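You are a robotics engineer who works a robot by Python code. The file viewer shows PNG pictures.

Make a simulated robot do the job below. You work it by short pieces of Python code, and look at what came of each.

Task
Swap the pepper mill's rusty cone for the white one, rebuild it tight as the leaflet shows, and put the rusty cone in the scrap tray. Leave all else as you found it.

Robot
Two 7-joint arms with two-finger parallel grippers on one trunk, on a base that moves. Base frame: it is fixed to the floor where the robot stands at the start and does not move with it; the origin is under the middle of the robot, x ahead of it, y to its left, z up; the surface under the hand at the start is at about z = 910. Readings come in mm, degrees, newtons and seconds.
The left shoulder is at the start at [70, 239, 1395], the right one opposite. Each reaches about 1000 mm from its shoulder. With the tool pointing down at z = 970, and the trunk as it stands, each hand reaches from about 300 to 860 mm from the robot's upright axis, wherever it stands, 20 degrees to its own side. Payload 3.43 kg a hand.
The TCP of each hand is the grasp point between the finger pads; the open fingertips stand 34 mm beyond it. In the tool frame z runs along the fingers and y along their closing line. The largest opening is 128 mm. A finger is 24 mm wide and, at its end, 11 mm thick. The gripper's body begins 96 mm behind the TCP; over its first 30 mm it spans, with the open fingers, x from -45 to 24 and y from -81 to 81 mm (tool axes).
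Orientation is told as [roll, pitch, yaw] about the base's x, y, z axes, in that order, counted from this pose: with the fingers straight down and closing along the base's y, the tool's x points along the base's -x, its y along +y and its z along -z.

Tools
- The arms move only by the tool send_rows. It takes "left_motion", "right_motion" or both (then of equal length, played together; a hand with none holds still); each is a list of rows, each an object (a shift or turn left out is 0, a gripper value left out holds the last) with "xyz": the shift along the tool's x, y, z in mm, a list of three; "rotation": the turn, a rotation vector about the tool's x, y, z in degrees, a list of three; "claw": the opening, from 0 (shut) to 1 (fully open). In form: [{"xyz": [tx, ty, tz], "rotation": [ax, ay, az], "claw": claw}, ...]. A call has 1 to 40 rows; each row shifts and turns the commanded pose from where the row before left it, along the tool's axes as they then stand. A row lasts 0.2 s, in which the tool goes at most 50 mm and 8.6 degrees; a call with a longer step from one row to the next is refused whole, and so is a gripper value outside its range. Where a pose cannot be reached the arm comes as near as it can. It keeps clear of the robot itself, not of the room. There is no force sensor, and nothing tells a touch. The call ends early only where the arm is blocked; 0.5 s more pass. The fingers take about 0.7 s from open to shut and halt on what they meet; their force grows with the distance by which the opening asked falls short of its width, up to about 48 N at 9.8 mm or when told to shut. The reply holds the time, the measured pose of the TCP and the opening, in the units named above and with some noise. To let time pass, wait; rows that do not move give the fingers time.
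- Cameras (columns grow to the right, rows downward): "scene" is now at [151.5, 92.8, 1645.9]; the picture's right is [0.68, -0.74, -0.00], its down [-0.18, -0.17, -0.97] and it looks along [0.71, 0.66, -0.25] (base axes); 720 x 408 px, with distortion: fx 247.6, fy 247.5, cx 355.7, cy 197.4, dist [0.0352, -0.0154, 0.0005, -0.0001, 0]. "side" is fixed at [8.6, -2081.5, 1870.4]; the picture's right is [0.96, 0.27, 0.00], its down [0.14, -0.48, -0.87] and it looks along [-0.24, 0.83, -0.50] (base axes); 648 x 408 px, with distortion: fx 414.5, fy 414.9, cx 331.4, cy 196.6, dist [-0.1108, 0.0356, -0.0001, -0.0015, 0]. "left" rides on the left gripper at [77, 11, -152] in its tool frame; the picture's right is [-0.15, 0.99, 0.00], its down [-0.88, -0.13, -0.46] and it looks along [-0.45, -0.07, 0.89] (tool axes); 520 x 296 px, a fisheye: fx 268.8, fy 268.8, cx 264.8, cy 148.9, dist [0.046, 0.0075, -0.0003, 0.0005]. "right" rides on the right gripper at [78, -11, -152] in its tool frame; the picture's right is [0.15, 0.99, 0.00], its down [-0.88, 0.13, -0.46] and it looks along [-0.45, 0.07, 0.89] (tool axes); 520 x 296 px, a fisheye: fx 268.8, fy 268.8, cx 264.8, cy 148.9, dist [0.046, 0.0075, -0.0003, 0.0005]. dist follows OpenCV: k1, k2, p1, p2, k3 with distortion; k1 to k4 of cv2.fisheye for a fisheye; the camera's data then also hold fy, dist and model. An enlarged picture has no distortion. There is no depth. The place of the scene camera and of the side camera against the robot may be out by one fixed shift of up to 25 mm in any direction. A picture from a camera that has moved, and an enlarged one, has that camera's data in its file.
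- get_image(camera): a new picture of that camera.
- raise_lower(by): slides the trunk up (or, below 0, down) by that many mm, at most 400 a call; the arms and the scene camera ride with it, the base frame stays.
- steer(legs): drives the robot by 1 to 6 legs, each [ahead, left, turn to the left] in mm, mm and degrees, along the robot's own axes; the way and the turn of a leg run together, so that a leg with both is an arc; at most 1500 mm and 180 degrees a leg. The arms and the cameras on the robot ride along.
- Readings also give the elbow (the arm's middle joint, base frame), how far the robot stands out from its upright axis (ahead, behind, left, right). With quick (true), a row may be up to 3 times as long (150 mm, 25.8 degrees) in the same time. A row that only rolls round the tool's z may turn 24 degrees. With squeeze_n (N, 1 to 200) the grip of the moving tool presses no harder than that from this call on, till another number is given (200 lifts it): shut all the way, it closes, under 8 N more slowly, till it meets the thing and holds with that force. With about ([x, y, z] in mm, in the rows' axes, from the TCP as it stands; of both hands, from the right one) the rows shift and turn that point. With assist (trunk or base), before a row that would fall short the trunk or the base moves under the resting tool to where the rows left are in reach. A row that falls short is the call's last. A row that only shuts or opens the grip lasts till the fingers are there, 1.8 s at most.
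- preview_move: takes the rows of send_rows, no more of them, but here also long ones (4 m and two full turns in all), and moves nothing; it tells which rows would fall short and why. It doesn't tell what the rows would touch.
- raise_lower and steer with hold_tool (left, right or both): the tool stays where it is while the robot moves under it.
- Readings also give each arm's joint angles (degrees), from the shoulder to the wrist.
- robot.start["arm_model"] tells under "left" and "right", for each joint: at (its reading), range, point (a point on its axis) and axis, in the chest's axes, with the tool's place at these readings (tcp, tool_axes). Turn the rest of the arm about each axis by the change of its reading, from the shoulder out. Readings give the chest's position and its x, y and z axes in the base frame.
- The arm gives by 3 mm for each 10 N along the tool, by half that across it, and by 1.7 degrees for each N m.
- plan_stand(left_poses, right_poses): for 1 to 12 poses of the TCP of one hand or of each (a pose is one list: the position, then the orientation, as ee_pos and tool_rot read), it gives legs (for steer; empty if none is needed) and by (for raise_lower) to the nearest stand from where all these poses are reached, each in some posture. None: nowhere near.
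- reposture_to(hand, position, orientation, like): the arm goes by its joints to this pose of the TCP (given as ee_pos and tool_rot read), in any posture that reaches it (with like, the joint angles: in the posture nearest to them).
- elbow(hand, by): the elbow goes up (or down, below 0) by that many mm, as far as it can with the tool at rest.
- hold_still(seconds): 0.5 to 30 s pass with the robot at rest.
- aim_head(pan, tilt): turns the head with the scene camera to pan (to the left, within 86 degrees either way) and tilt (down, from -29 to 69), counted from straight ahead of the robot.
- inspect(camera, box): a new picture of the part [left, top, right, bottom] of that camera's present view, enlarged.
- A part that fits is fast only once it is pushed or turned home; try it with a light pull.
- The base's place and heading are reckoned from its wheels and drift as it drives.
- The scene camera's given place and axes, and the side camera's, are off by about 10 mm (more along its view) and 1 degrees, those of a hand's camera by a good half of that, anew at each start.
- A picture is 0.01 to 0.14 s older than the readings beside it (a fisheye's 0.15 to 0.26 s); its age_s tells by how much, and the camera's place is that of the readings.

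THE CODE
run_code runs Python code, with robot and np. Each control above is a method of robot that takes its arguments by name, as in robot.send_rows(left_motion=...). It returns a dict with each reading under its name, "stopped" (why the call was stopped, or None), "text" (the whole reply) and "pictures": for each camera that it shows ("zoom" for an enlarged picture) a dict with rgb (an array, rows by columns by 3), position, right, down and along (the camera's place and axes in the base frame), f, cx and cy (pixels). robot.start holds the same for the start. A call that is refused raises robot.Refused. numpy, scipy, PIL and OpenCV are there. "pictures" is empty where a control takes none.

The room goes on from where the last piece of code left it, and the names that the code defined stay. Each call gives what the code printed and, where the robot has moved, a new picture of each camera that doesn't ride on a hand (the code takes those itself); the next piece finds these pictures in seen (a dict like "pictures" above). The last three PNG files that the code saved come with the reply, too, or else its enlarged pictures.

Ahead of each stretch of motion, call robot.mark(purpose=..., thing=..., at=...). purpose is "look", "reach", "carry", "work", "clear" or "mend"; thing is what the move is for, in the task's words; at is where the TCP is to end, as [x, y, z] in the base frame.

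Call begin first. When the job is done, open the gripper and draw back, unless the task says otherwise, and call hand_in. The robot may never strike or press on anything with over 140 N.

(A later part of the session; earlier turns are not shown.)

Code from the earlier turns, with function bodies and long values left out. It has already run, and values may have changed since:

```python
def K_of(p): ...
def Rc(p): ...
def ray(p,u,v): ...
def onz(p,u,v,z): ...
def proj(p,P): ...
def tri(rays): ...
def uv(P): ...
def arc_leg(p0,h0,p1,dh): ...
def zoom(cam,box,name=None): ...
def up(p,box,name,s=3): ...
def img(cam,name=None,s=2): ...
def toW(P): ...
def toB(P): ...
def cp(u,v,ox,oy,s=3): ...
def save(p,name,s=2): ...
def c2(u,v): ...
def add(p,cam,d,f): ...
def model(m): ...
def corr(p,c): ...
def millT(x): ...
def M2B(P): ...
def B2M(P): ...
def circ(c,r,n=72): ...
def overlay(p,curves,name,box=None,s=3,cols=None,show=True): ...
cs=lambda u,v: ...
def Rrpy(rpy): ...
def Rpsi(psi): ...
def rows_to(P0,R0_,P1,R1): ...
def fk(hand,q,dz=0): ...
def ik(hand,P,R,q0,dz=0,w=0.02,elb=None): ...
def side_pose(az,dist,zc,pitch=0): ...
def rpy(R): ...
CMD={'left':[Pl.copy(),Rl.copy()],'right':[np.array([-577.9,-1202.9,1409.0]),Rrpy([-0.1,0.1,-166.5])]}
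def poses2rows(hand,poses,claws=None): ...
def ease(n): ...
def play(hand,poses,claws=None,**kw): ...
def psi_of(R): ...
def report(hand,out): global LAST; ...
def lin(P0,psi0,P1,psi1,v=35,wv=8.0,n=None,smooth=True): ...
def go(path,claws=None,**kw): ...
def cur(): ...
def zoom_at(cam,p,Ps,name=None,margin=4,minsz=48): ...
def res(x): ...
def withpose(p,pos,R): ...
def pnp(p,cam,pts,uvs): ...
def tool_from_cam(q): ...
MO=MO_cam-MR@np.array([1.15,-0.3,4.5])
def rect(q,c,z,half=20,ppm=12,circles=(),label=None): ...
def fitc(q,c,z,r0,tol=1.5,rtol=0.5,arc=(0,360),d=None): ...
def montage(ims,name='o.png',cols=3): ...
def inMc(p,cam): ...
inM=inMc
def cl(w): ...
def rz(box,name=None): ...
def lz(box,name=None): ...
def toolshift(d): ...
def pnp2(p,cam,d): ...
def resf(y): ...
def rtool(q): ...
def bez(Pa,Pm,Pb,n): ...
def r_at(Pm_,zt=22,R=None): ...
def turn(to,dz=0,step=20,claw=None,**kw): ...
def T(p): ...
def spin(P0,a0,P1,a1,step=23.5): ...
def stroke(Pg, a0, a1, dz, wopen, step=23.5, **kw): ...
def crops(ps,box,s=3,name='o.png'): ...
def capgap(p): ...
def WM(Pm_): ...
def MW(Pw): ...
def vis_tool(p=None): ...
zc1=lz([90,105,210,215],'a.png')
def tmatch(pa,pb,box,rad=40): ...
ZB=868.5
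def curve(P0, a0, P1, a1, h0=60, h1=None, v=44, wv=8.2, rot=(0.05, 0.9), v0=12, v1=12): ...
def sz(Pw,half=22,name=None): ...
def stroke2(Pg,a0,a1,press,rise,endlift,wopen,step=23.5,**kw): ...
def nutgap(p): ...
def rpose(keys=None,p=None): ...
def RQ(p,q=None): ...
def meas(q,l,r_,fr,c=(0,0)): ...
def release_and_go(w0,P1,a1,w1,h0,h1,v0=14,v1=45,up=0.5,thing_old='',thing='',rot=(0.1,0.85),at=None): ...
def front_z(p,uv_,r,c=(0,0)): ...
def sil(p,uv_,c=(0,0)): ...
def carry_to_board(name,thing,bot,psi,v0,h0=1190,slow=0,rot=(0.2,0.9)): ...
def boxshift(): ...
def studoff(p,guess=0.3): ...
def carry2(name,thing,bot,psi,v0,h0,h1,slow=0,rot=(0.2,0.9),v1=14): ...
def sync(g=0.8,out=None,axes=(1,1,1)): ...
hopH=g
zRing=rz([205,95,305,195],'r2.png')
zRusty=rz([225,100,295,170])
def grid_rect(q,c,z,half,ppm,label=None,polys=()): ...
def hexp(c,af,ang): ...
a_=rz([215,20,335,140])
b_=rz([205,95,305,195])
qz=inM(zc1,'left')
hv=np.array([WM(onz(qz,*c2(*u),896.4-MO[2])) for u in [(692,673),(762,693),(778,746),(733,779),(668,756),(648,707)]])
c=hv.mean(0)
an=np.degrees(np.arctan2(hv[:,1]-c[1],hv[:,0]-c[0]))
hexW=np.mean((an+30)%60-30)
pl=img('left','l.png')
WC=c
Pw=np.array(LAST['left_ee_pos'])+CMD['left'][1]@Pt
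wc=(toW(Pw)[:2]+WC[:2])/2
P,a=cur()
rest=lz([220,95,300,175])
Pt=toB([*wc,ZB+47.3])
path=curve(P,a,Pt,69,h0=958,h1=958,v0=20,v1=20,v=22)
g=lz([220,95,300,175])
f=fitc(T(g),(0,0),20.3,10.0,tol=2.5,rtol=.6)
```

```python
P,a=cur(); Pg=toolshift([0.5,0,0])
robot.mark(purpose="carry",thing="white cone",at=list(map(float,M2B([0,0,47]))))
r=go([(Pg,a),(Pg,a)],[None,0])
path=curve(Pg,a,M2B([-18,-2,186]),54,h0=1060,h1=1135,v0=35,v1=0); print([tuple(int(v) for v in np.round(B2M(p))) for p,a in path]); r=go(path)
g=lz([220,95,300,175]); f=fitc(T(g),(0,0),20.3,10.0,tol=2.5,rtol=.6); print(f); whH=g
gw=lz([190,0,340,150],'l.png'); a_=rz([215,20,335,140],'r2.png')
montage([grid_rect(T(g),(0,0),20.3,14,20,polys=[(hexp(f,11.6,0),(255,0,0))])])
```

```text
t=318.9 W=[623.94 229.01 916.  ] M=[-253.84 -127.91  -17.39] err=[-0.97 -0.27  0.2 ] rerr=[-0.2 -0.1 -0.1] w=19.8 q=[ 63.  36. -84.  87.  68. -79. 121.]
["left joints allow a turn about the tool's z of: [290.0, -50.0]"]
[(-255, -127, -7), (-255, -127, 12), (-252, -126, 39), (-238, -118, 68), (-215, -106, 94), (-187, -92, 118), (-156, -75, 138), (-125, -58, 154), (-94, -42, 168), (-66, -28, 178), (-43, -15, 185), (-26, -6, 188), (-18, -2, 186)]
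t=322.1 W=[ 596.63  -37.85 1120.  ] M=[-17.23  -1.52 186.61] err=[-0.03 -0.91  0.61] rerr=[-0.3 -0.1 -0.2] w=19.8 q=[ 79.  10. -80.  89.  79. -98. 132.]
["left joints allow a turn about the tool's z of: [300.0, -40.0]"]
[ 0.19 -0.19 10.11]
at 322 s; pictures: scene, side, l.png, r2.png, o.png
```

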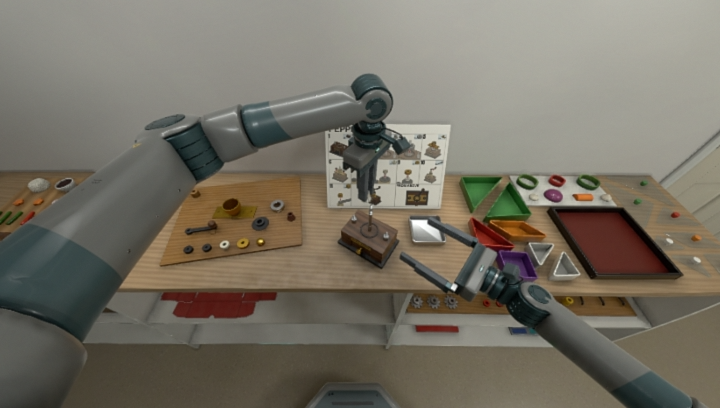

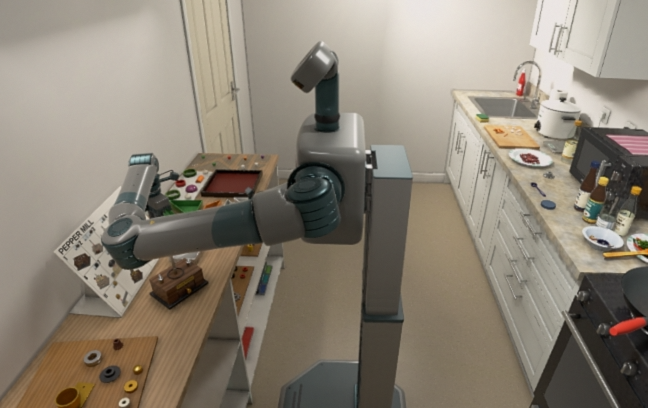

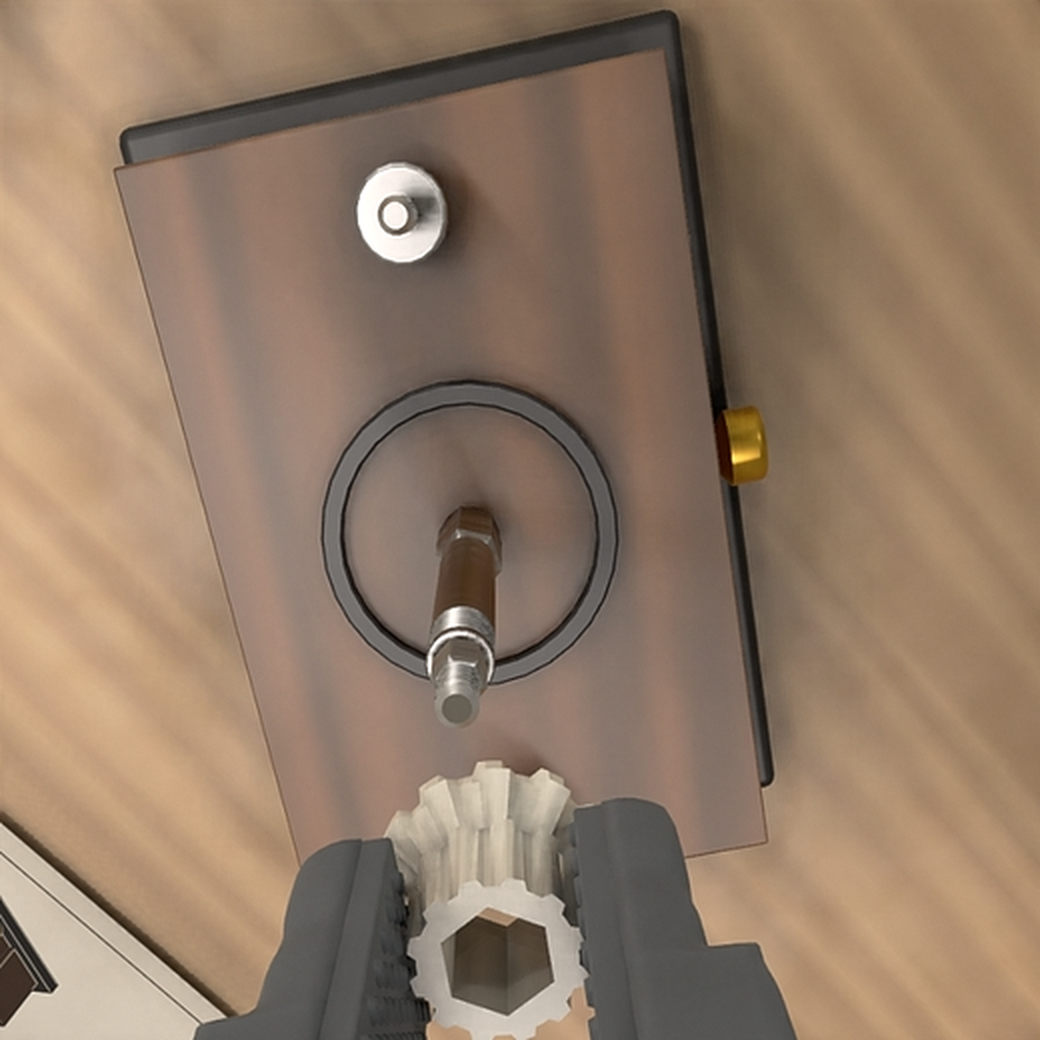

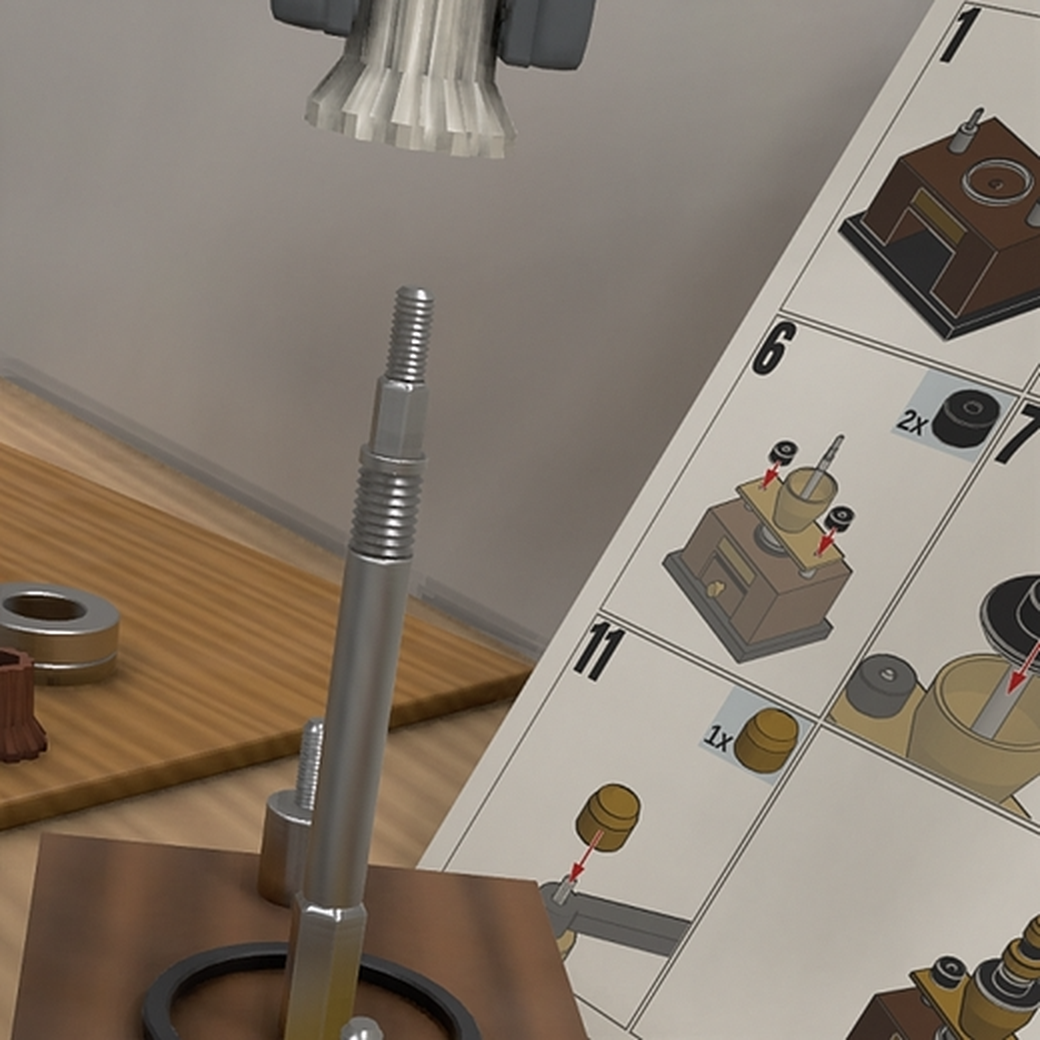

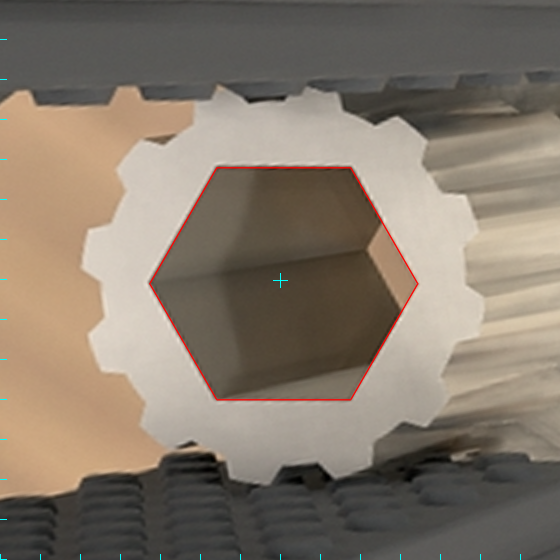

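```python
qg,e=pnp2(gw,'left',dict(boxBR=(114,169),boxFR=(664,49),boxFL=(766,841),studR=(396,214))); Pv,Rv=tool_from_cam(qg); print(e,Pv,rpy(Rv),'cmd',B2M(CMD['left'][0]))
print('seat',fitc(qg,(0,0),4.0,25.3,tol=1.5,rtol=.8))
tip=onz(qg,*c2(456,708),121.8); print('tip',tip)
qs=RQ(a_); print(tri([ray(qg,*c2(456,708)),ray(qs,*c2(416,289))]))
zh=lz([232,62,282,112]); qh=withpose(zh,qg['position'],Rc(qg))
zs=rz([232,120,282,170])
montage([grid_rect(qh,(0,0),25.5,12,25,polys=[(hexp((0,0),11.0,0),(255,0,0))]),zs['rgb']])
```

```text
0.13165260583889873 [-17.35  -1.41 186.98] [  0.28  -0.18 178.17] cmd [-18.  -2. 186.]
seat [-0.01  0.01 25.27]
tip [ -0.24   0.65 121.8 ]
(array([ -0.15,  -0.15, 122.42]), [np.float64(0.7509617306922355), np.float64(0.7509617306922336)])
at 322 s; pictures: o.png
```

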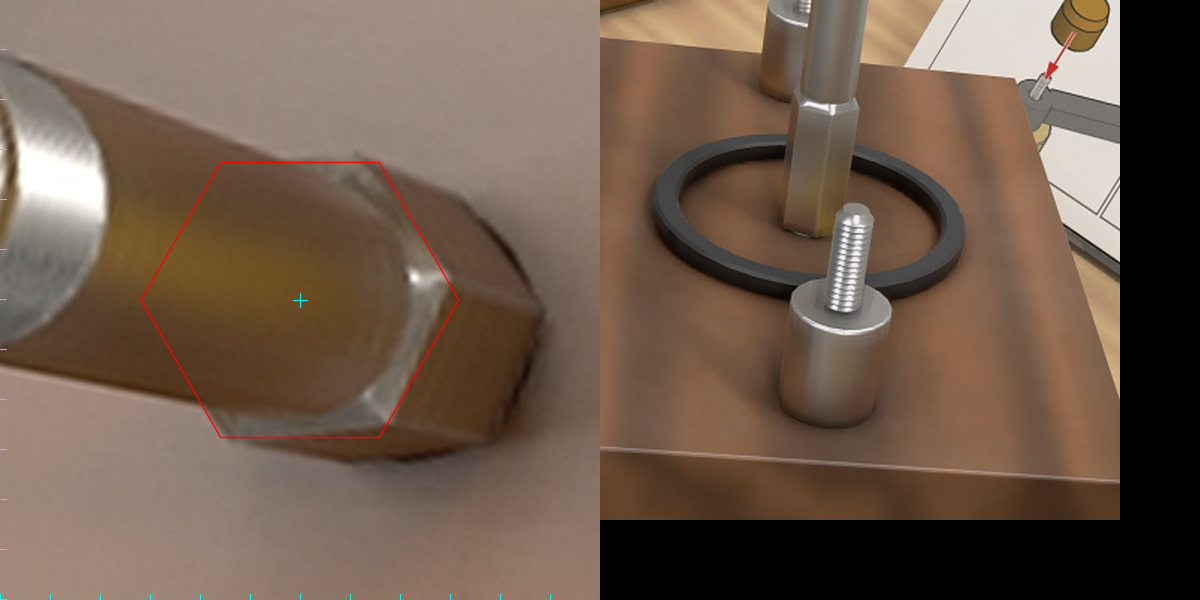

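```python
def setM(Pv): CMD['left'][0]=M2B(Pv)
setM(Pv)
P,a=cur(); Pa_=M2B([-0.3,0.45,174]); Pb_=M2B([-0.3,0.45,149])
path=[(M2B([-12,-1,185.5]),56),(M2B([-4,0.1,182]),59),(M2B([-0.6,0.45,177]),61.5),(M2B([-0.3,0.45,171]),61.5)]+lin(M2B([-0.3,0.45,171]),61.5,Pb_,61.5,n=4,smooth=False)
r=go(path)
g=lz([230,105,290,165]); a_=rz([235,30,295,90])
def tipT(p,zt,r_=2.05):
    return fitc(T(p),(0,0),zt,r_,tol=2.8,rtol=0)
zt=B2M(r['left_ee_pos'])[2]-121.8; f=tipT(g,zt); print(zt,f)
montage([grid_rect(T(g),(0,0),zt,10,26,polys=[(circ([f[0],f[1],0],2.05)[:,:2],(255,0,0))]),a_['rgb']])
```

```text
t=324.8 W=[ 588.61  -51.45 1082.6 ] M=[ -1.47  -0.58 149.21] err=[-0.2   1.54  0.21] rerr=[ 0.   0.1 -0.2] w=19.8 q=[ 76.   8. -82.  89.  76. -96. 140.]
["left joints allow a turn about the tool's z of: [310.0, -40.0]"]
27.405520314123308 [0.66 0.37 2.05]
at 325 s; pictures: scene, side, o.png
```

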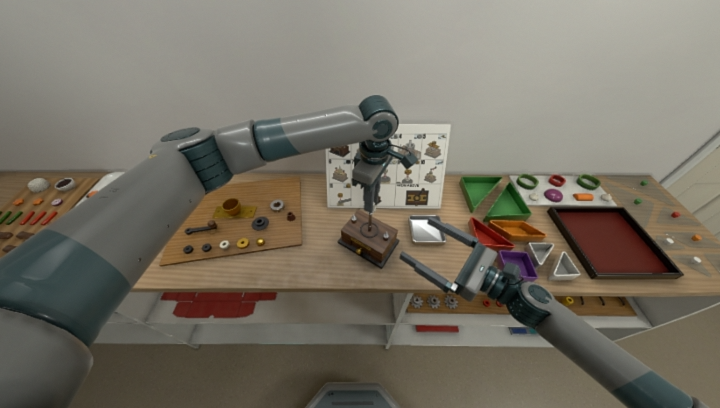

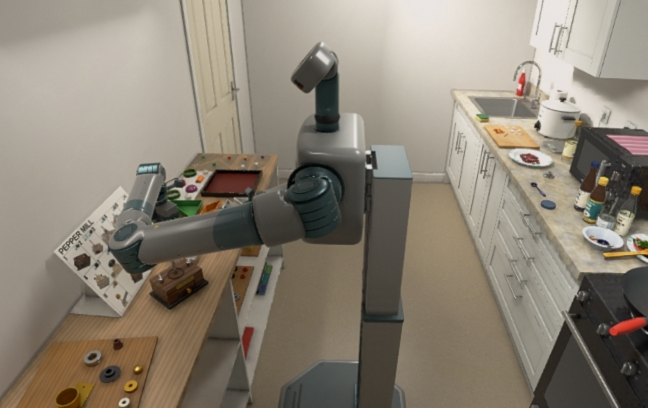

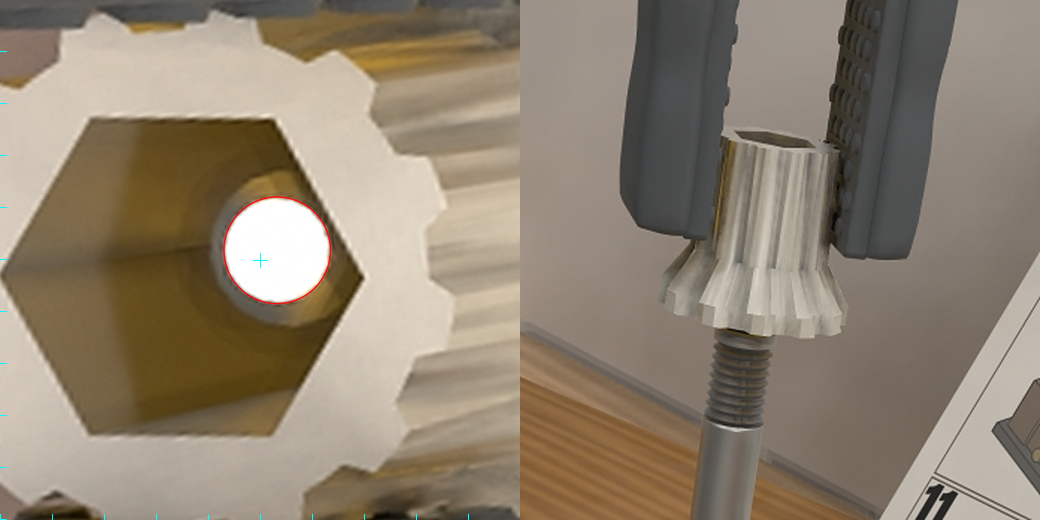

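```python
P,a=cur(); Pg=toolshift([0.5,0.5,0]); off=B2M(Pg)[:2]-[-0.24,0.65]; print(off)
P1=M2B([*(off+[-0.15,0.0]),77])
r=go([(Pg,a),(Pg-[0,0,4],a),(Pg-[0,0,9],a)]+lin(Pg-[0,0,9],a,P1,a,v=14))
g=lz([200,40,330,170]); a_=rz([225,95,295,165]); print(fitc(T(g),(0,0),B2M(r['left_ee_pos'])[2]-4,25.3,tol=2.5,rtol=0,arc=(-70,70)))
montage([g['rgb'],a_['rgb']])
```

```text
[ 0.49 -0.65]
t=327.0 W=[ 587.96  -52.01 1009.7 ] M=[-0.64 -0.81 76.31] err=[ 0.42  0.89 -0.69] rerr=[ 0.   0.1 -0.2] w=19.8 q=[ 71.   8. -86.  86.  71. -90. 138.]
["left joints allow a turn about the tool's z of: [310.0, -50.0]"]
[ 1.09 -1.56 25.3 ]
at 327 s; pictures: scene, side, o.png
```

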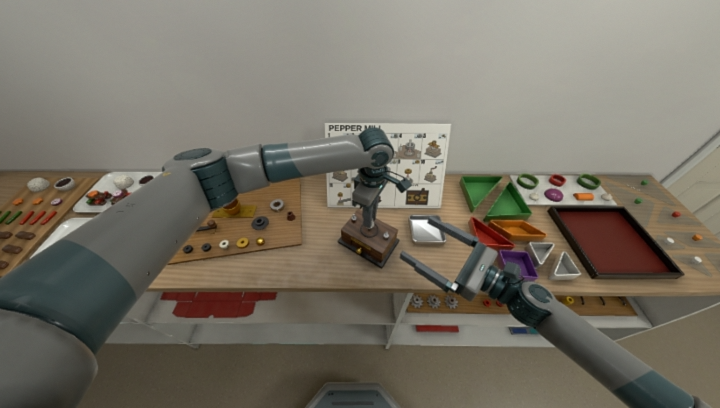

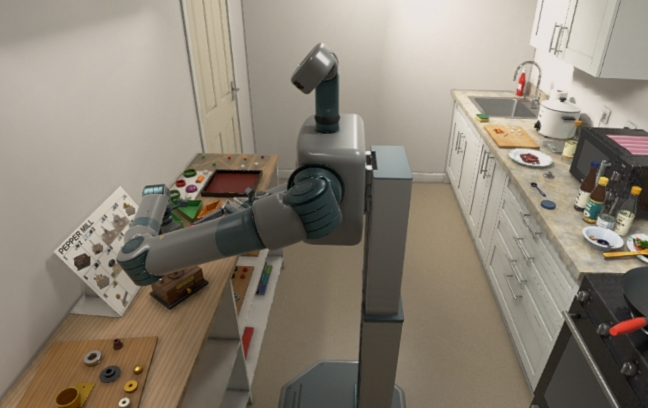

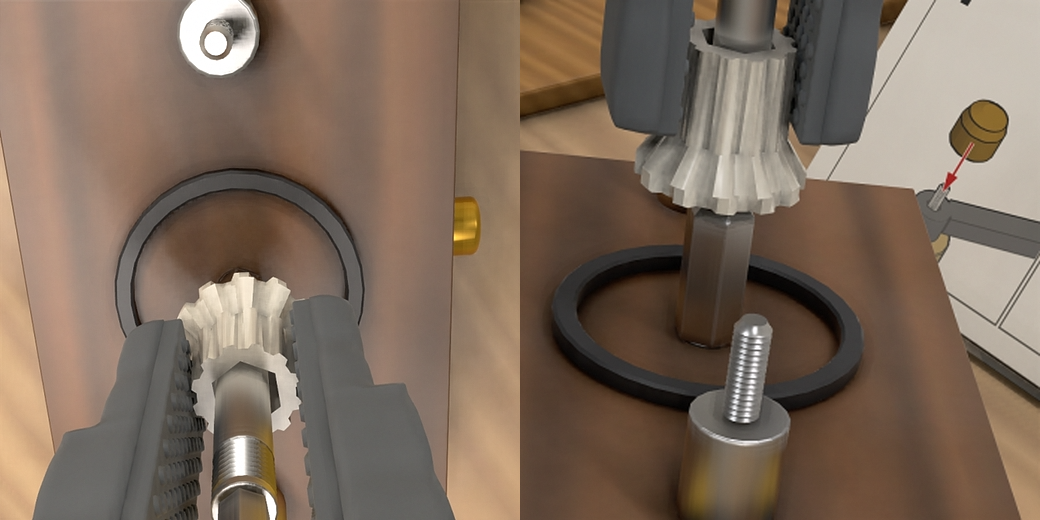

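```python
P,a=cur(); Pg=toolshift([0.4,-0.8,0])
r=go([(Pg-[0,0,z],a) for z in (1,4,7,12,19,26,30,32)])
g=lz([220,95,300,175]); a_=rz([225,100,295,170]); print(fitc(T(g),(0,0),20.3,10.0,tol=2.5,rtol=.6))
montage([g['rgb'],a_['rgb'],zRusty['rgb']])
```

```text
t=328.8 W=[588.47 -52.86 980.3 ] M=[-0.23  0.09 46.91] err=[0.42 0.78 1.91] rerr=[ 0.   0.1 -0.3] w=19.8 q=[ 69.   8. -87.  83.  69. -88. 137.]
["left joints allow a turn about the tool's z of: [310.0, -60.0]"]
[ 0.21 -0.21 10.11]
at 329 s; pictures: scene, side, o.png
```

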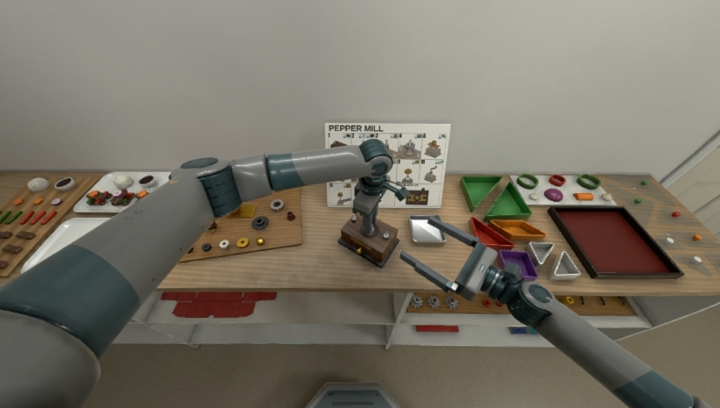

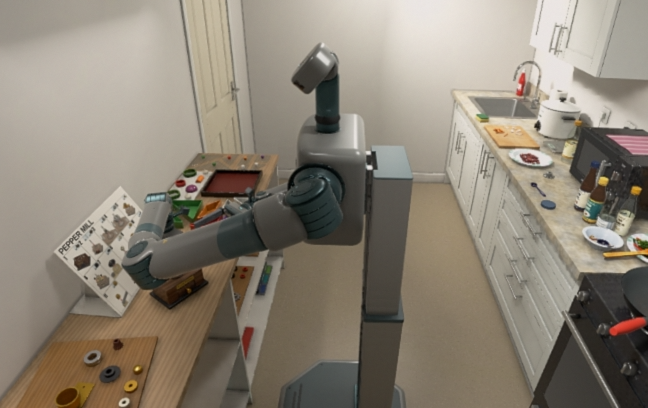

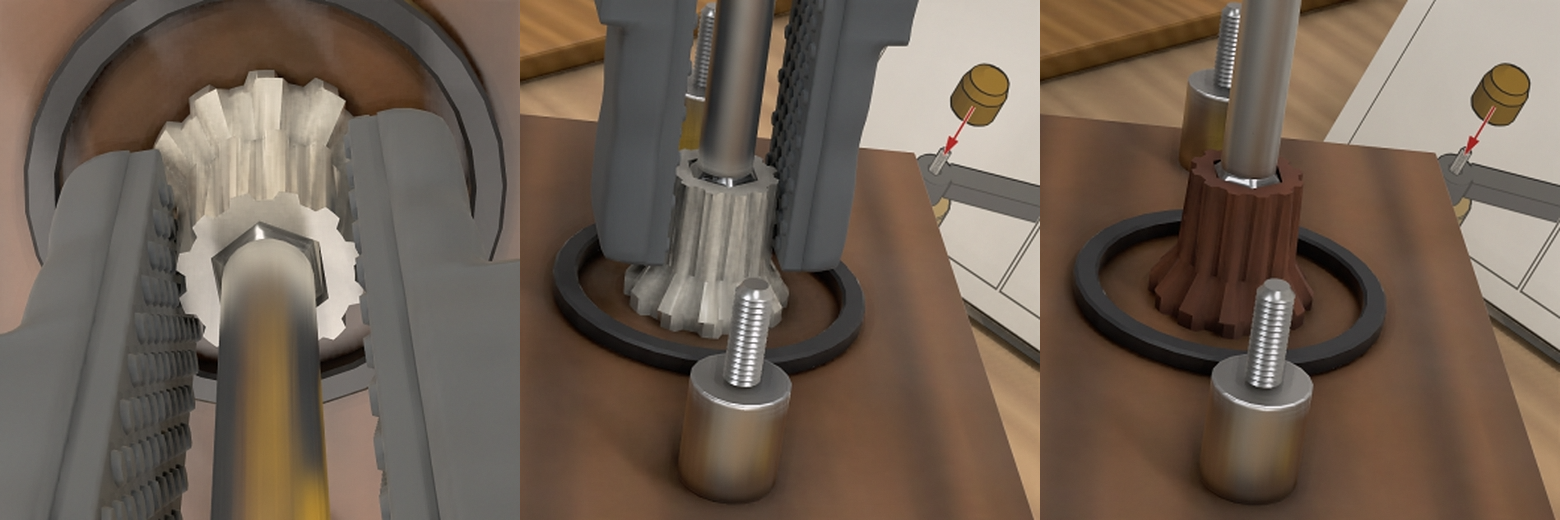

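```python
def leave_and_fetch(w0,Pw,psi,w1,v0,h0,h1,old,new,up=1.5,v1=30,rot=(0.3,0.9)):
    P,a=cur(); robot.mark(purpose="clear",thing=old,at=list(map(float,P+[0,0,v0])))
    P=P+[0,0,up]; go([(P,a)],[cl(w0)])
    P1=toB(Pw); robot.mark(purpose="reach",thing=new,at=list(map(float,P1)))
    path=curve(P,a,P1,psi,h0=h0,h1=h1,v0=v0,v1=v1,rot=rot); n=len(path); k=n//2
    return go(path,[None]*(k-2)+list(np.linspace(cl(w0),cl(w1),5))+[None]*(n-k-3))
r=leave_and_fetch(33,[735,275.5,911.3],56,58,118,1150,1090,"white cone","pepper mill's ring")
g=lz([190,60,330,200]); f=fitc(T(g),(0,0),23.5,23.5,tol=2.5,rtol=.8); print(f); a_=rz([225,100,295,170])
montage([rect(T(g),(0,0),23.5,32,8,[f]),a_['rgb']])
```

```text
t=329.8 W=[588.83 -52.64 978.4 ] M=[-0.61  0.27 45.01] err=[ 0.78  1.   -1.49] rerr=[-0.1  0.  -0.3] w=33.0 q=[ 69.   8. -87.  83.  69. -88. 137.]
["left joints allow a turn about the tool's z of: [310.0, -60.0]"]
t=334.8 W=[733.65 276.75 911.3 ] M=[-354.71  -63.58  -22.09] err=[-1.35  1.25  0.  ] rerr=[ 0.   0.1 -0.5] w=57.9 q=[ 66.  28. -82.  57.  74. -76.  86.]
["left joints allow a turn about the tool's z of: [250.0, -90.0]"]
[ 1.34 -1.01 23.21]
at 335 s; pictures: scene, side, o.png
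```

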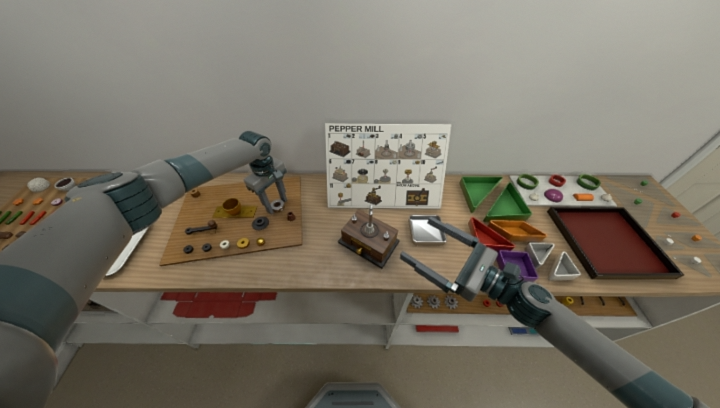

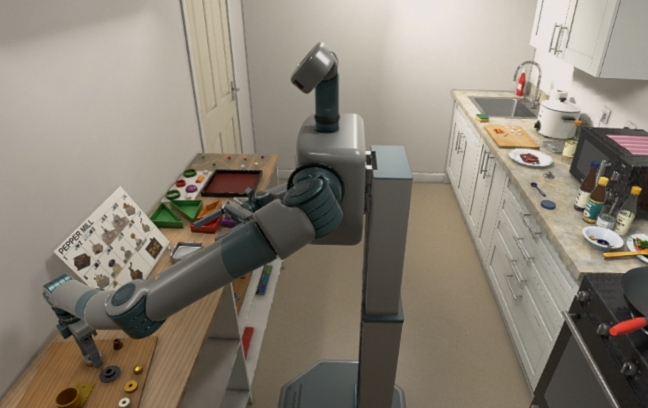

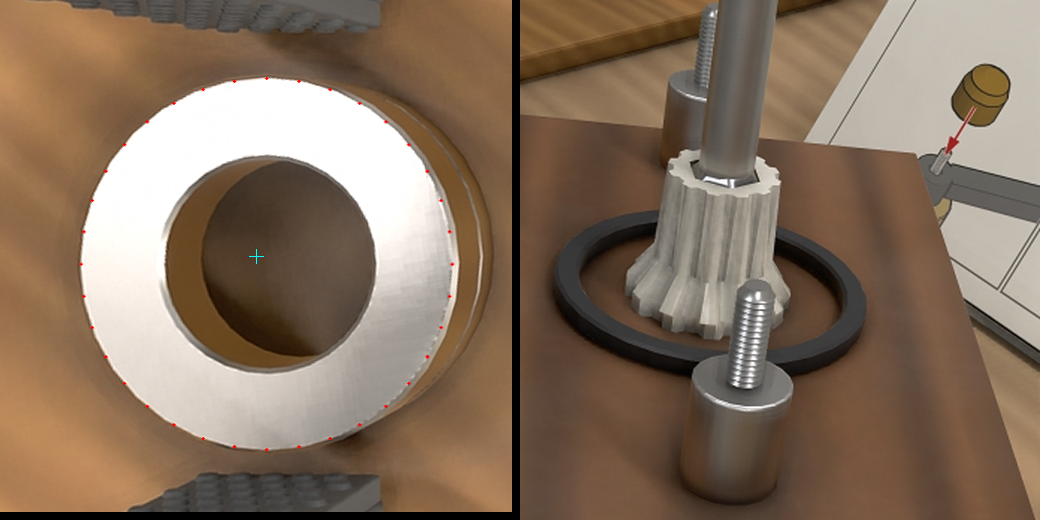

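```python
def grip_and_bring(shift,thing,Pm_top,Pm_end,psi,v0=30,h0=1080,h1=1150,v1=20,vdown=22,at=None):
    P,a=cur(); Pg=toolshift(shift)
    robot.mark(purpose="carry",thing=thing,at=list(map(float,M2B(Pm_end if at is None else at))))
    go([(Pg,a),(Pg,a)],[None,0])
    P1=M2B(Pm_top); path=curve(Pg,a,P1,psi,h0=h0,h1=h1,v0=v0,v1=v1,rot=(0.1,0.85))
    if Pm_end is not None and np.linalg.norm(np.array(Pm_end)-Pm_top)>0.1: path+=lin(P1,psi,M2B(Pm_end),psi,v=vdown)
    print([tuple(int(v) for v in np.round(B2M(p))) for p,a in path[-16:]])
    return go(path)
r=grip_and_bring([0.7,-0.8,0.8],"pepper mill's ring",[0,0,168],[0,0,52],56,h1=1170,at=[0,0,42])
g=lz([190,50,330,190]); f=fitc(T(g),(0,0),23.8,23.4,tol=2.5,rtol=.5); zt=B2M(r['left_ee_pos'])[2]
s_=fitc(T(g),(0,0),zt-4,28.9,tol=2.5,rtol=0,arc=(-65,65)); print(f,s_); a_=rz([215,90,305,180])
montage([g['rgb'],a_['rgb']])
```

```text
t=335.9 W=[734.53 275.71 911.6 ] M=[-354.35  -62.27  -21.79] err=[-0.74  1.24  1.1 ] rerr=[-0.1  0.1 -0.2] w=47.2 q=[ 66.  27. -82.  56.  74. -76.  86.]
["left joints allow a turn about the tool's z of: [250.0, -90.0]"]
[(-211, -36, 154), (-171, -30, 170), (-132, -23, 183), (-94, -16, 193), (-59, -10, 199), (-28, -5, 201), (-4, -1, 195), (0, 0, 178), (0, 0, 168), (0, 0, 157), (0, 0, 140), (0, 0, 120), (0, 0, 100), (0, 0, 80), (0, 0, 63), (0, 0, 52)]
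t=341.1 W=[587.93 -51.7  986.3 ] M=[-0.89 -1.   52.91] err=[-0.34  1.29  0.91] rerr=[-0.1  0.1 -0.2] w=47.2 q=[ 69.   8. -86.  84.  70. -88. 132.]
["left joints allow a turn about the tool's z of: [300.0, -60.0]"]
[ 0.8  -0.19 23.28] [ 0.85 -0.49 28.9 ]
at 341 s; pictures: scene, side, o.png
```

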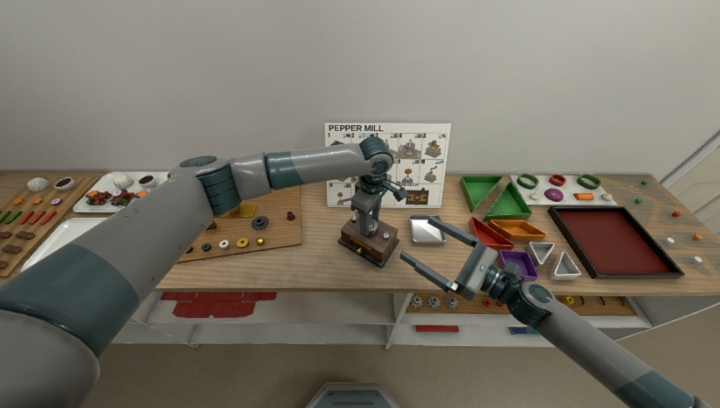

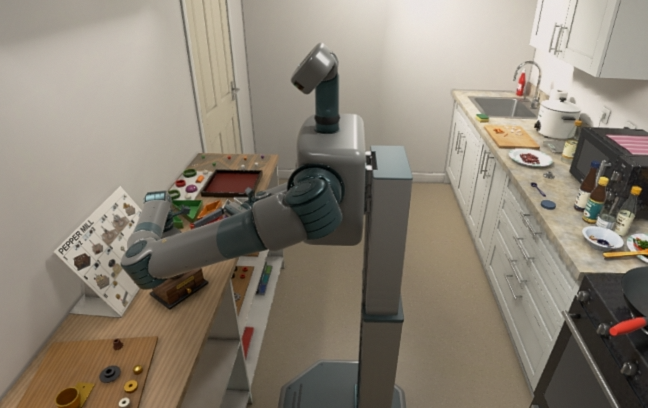

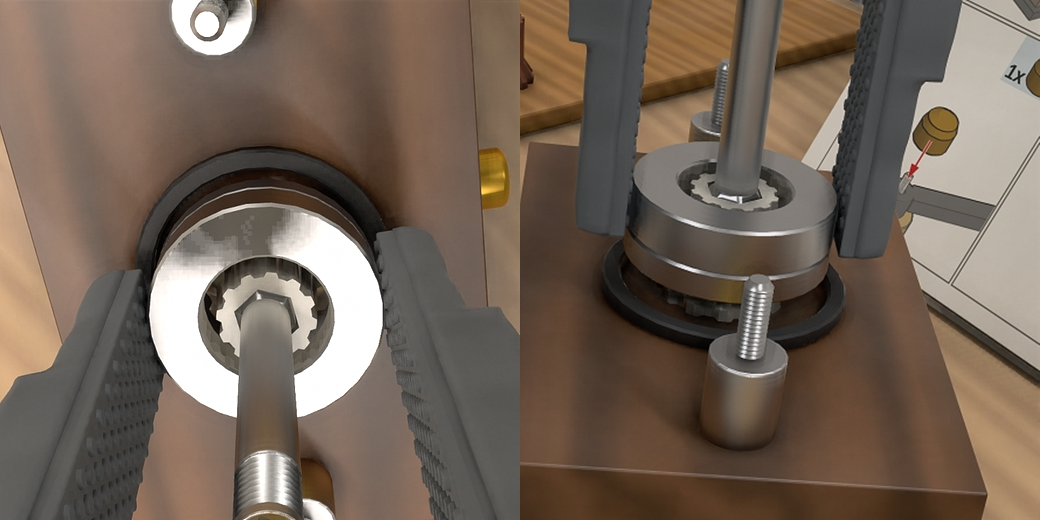

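```python
P,a=cur(); Pg=toolshift([0,-0.25,0])
r=go([(Pg-[0,0,z],a) for z in (3,7,10,12.5)])
a_=rz([205,95,305,195]); crops([a_,zRing],(110,110,380,320),3)
```

```text
t=342.2 W=[588.01 -52.64 975.5 ] M=[-0.15 -0.41 42.11] err=[-0.47  0.49  2.61] rerr=[ 0.1  0.1 -0.2] w=47.2 q=[ 69.   8. -87.  83.  69. -88. 131.]
["left joints allow a turn about the tool's z of: [300.0, -60.0]"]
at 342 s; pictures: scene, side, o.png
```

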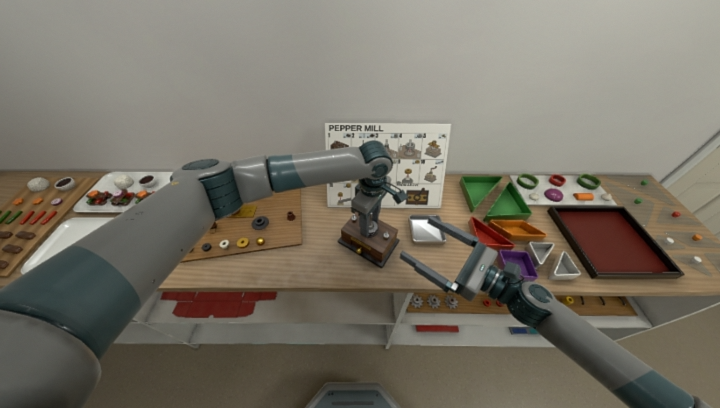

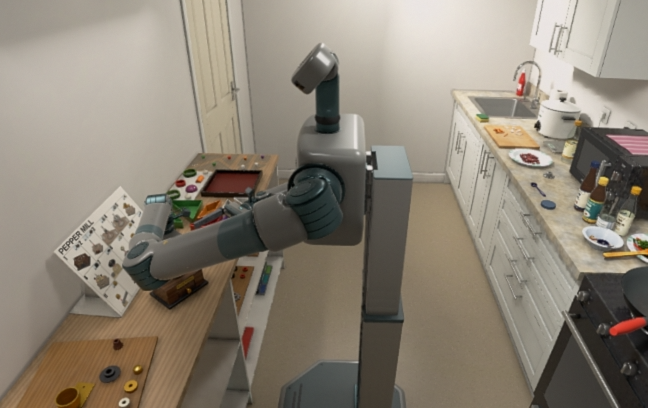

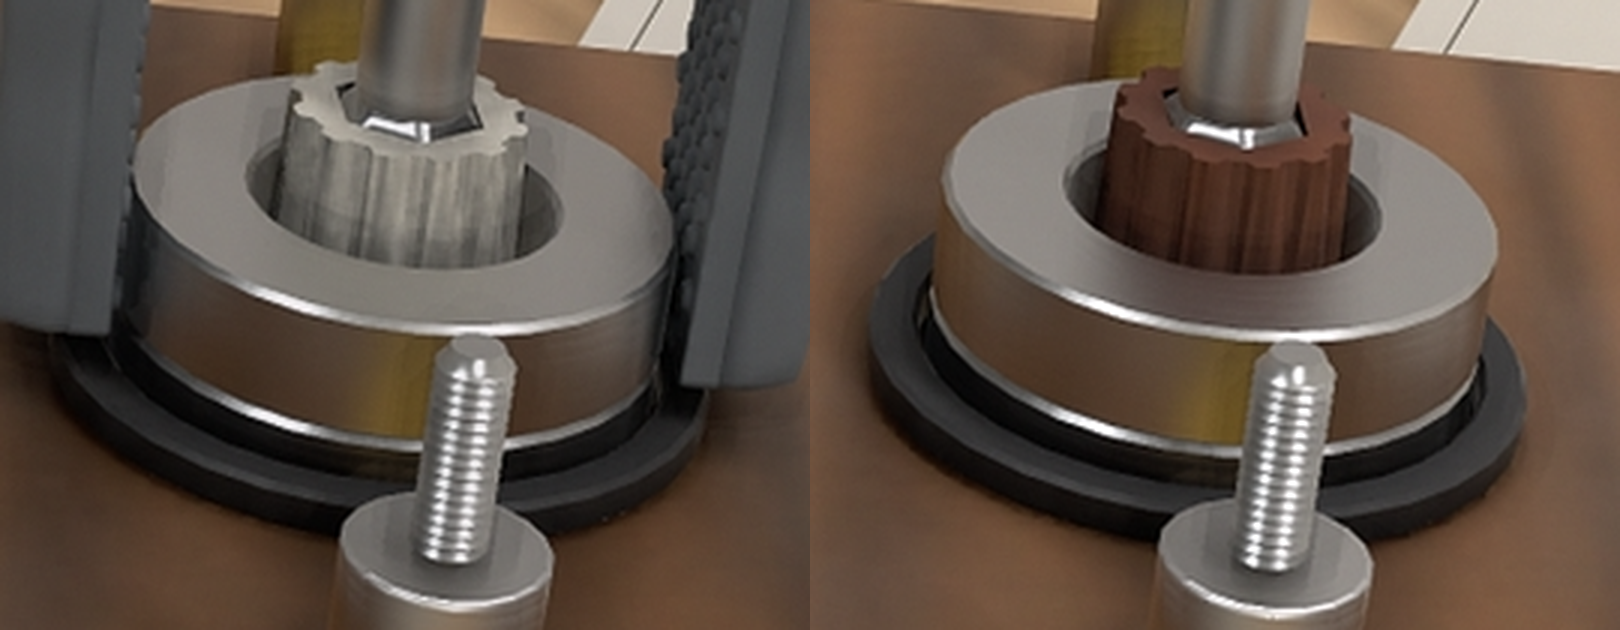

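```python
r=leave_and_fetch(58,[714.5,425,934.5],90,70,122,1160,1110,"pepper mill's ring","pepper mill's hopper",up=2.5,v1=45)
g=lz([170,0,360,190]); f=fitc(T(g),(0,0),18.5,28.8,tol=2.5,rtol=.5); print(f)
def holes(p,z):
    h1=fitc(T(p),(58,0),z,3.6,tol=3.5,rtol=.3); h2=fitc(T(p),(-58,0),z,3.6,tol=3.5,rtol=.0,arc=(100,260)); return h1,h2
print(holes(g,60.5)); print(holes(hopH,60.5)); save(g,'l.png',1)
```

```text
t=344.0 W=[588.99 -51.13 975.1 ] M=[-1.95 -0.44 41.71] err=[ 0.52  2.   -0.29] rerr=[ 0.   0.1 -0.2] w=58.3 q=[ 68.   8. -87.  83.  69. -88. 131.]
["left joints allow a turn about the tool's z of: [300.0, -60.0]"]
t=350.0 W=[712.84 426.34 934.  ] M=[-467.17 -164.39    0.61] err=[-1.66  1.34 -0.5 ] rerr=[ 0.   0.  -0.3] w=70.3 q=[ 65.  40. -77.  58.  75. -77. 108.]
["left joints allow a turn about the tool's z of: [280.0, -60.0]"]
[ 1.72 -0.35 28.89]
(array([59.86, -0.24,  3.98]), array([-55.97,  -0.05,   3.6 ]))
(array([58.66, -0.31,  3.91]), array([-56.89,   0.19,   3.6 ]))
at 350 s; pictures: scene, side, l.png
```

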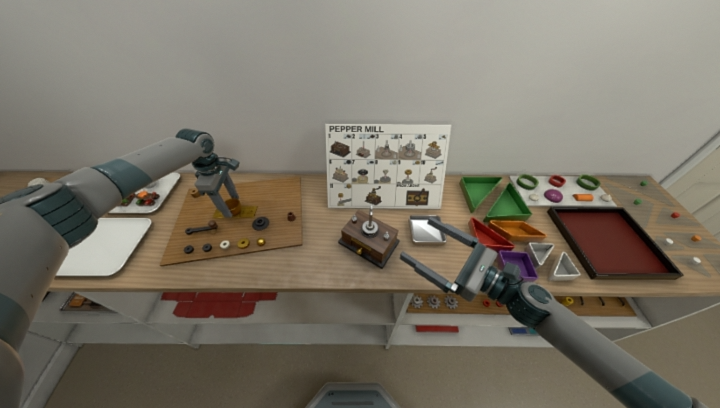

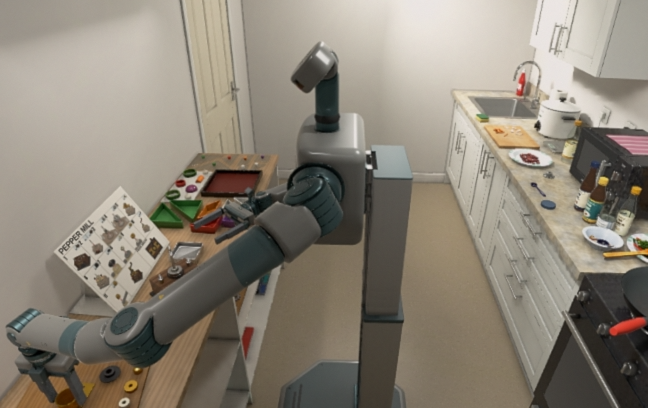

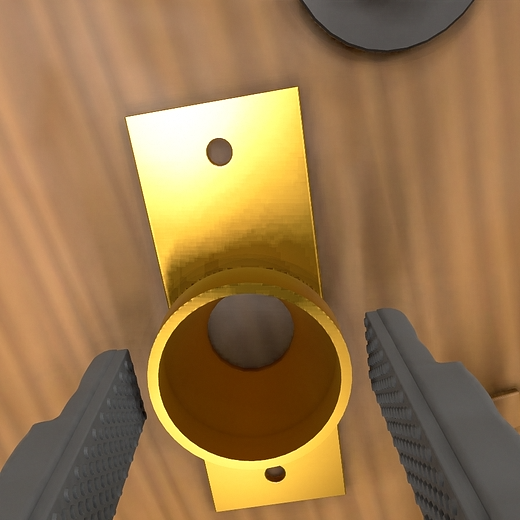

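```python
r=grip_and_bring([1.6,-0.15,0],"pepper mill's hopper",[0.3,0,192],[0.3,0,104],56,v0=50,h0=1130,h1=1200,v1=20,at=[0,0,83])
g=lz([170,0,360,190]); print(holes(g,60.5)); save(g,'l.png'); a_=rz([215,100,315,200],'r2.png')
gs=lz([222,30,282,90]); montage([grid_rect(T(gs),(58,0),60.5,8,30)])
```

```text
t=351.0 W=[713.4 426.1 933.9] M=[-467.29 -163.79    0.51] err=[-1.25  2.7  -0.6 ] rerr=[-0.1  0.  -0.3] w=57.2 q=[ 65.  40. -77.  58.  75. -77. 108.]
["left joints allow a turn about the tool's z of: [280.0, -60.0]"]
[(-251, -87, 202), (-212, -74, 211), (-174, -60, 219), (-137, -48, 225), (-102, -36, 229), (-70, -24, 230), (-42, -15, 230), (-17, -6, 226), (-1, 0, 216), (0, 0, 201), (0, 0, 192), (0, 0, 179), (0, 0, 159), (0, 0, 137), (0, 0, 117), (0, 0, 104)]
t=357.4 W=[ 588.64  -52.18 1037.1 ] M=[ -0.88  -0.15 103.71] err=[ 0.54  1.06 -0.29] rerr=[ 0.1  0.2 -0.2] w=57.2 q=[ 73.   8. -84.  87.  73. -92. 134.]
["left joints allow a turn about the tool's z of: [300.0, -40.0]"]
(array([58.2 , -0.19,  3.93]), array([-57.24,   0.05,   3.6 ]))
at 357 s; pictures: scene, side, l.png, r2.png, o.png
```

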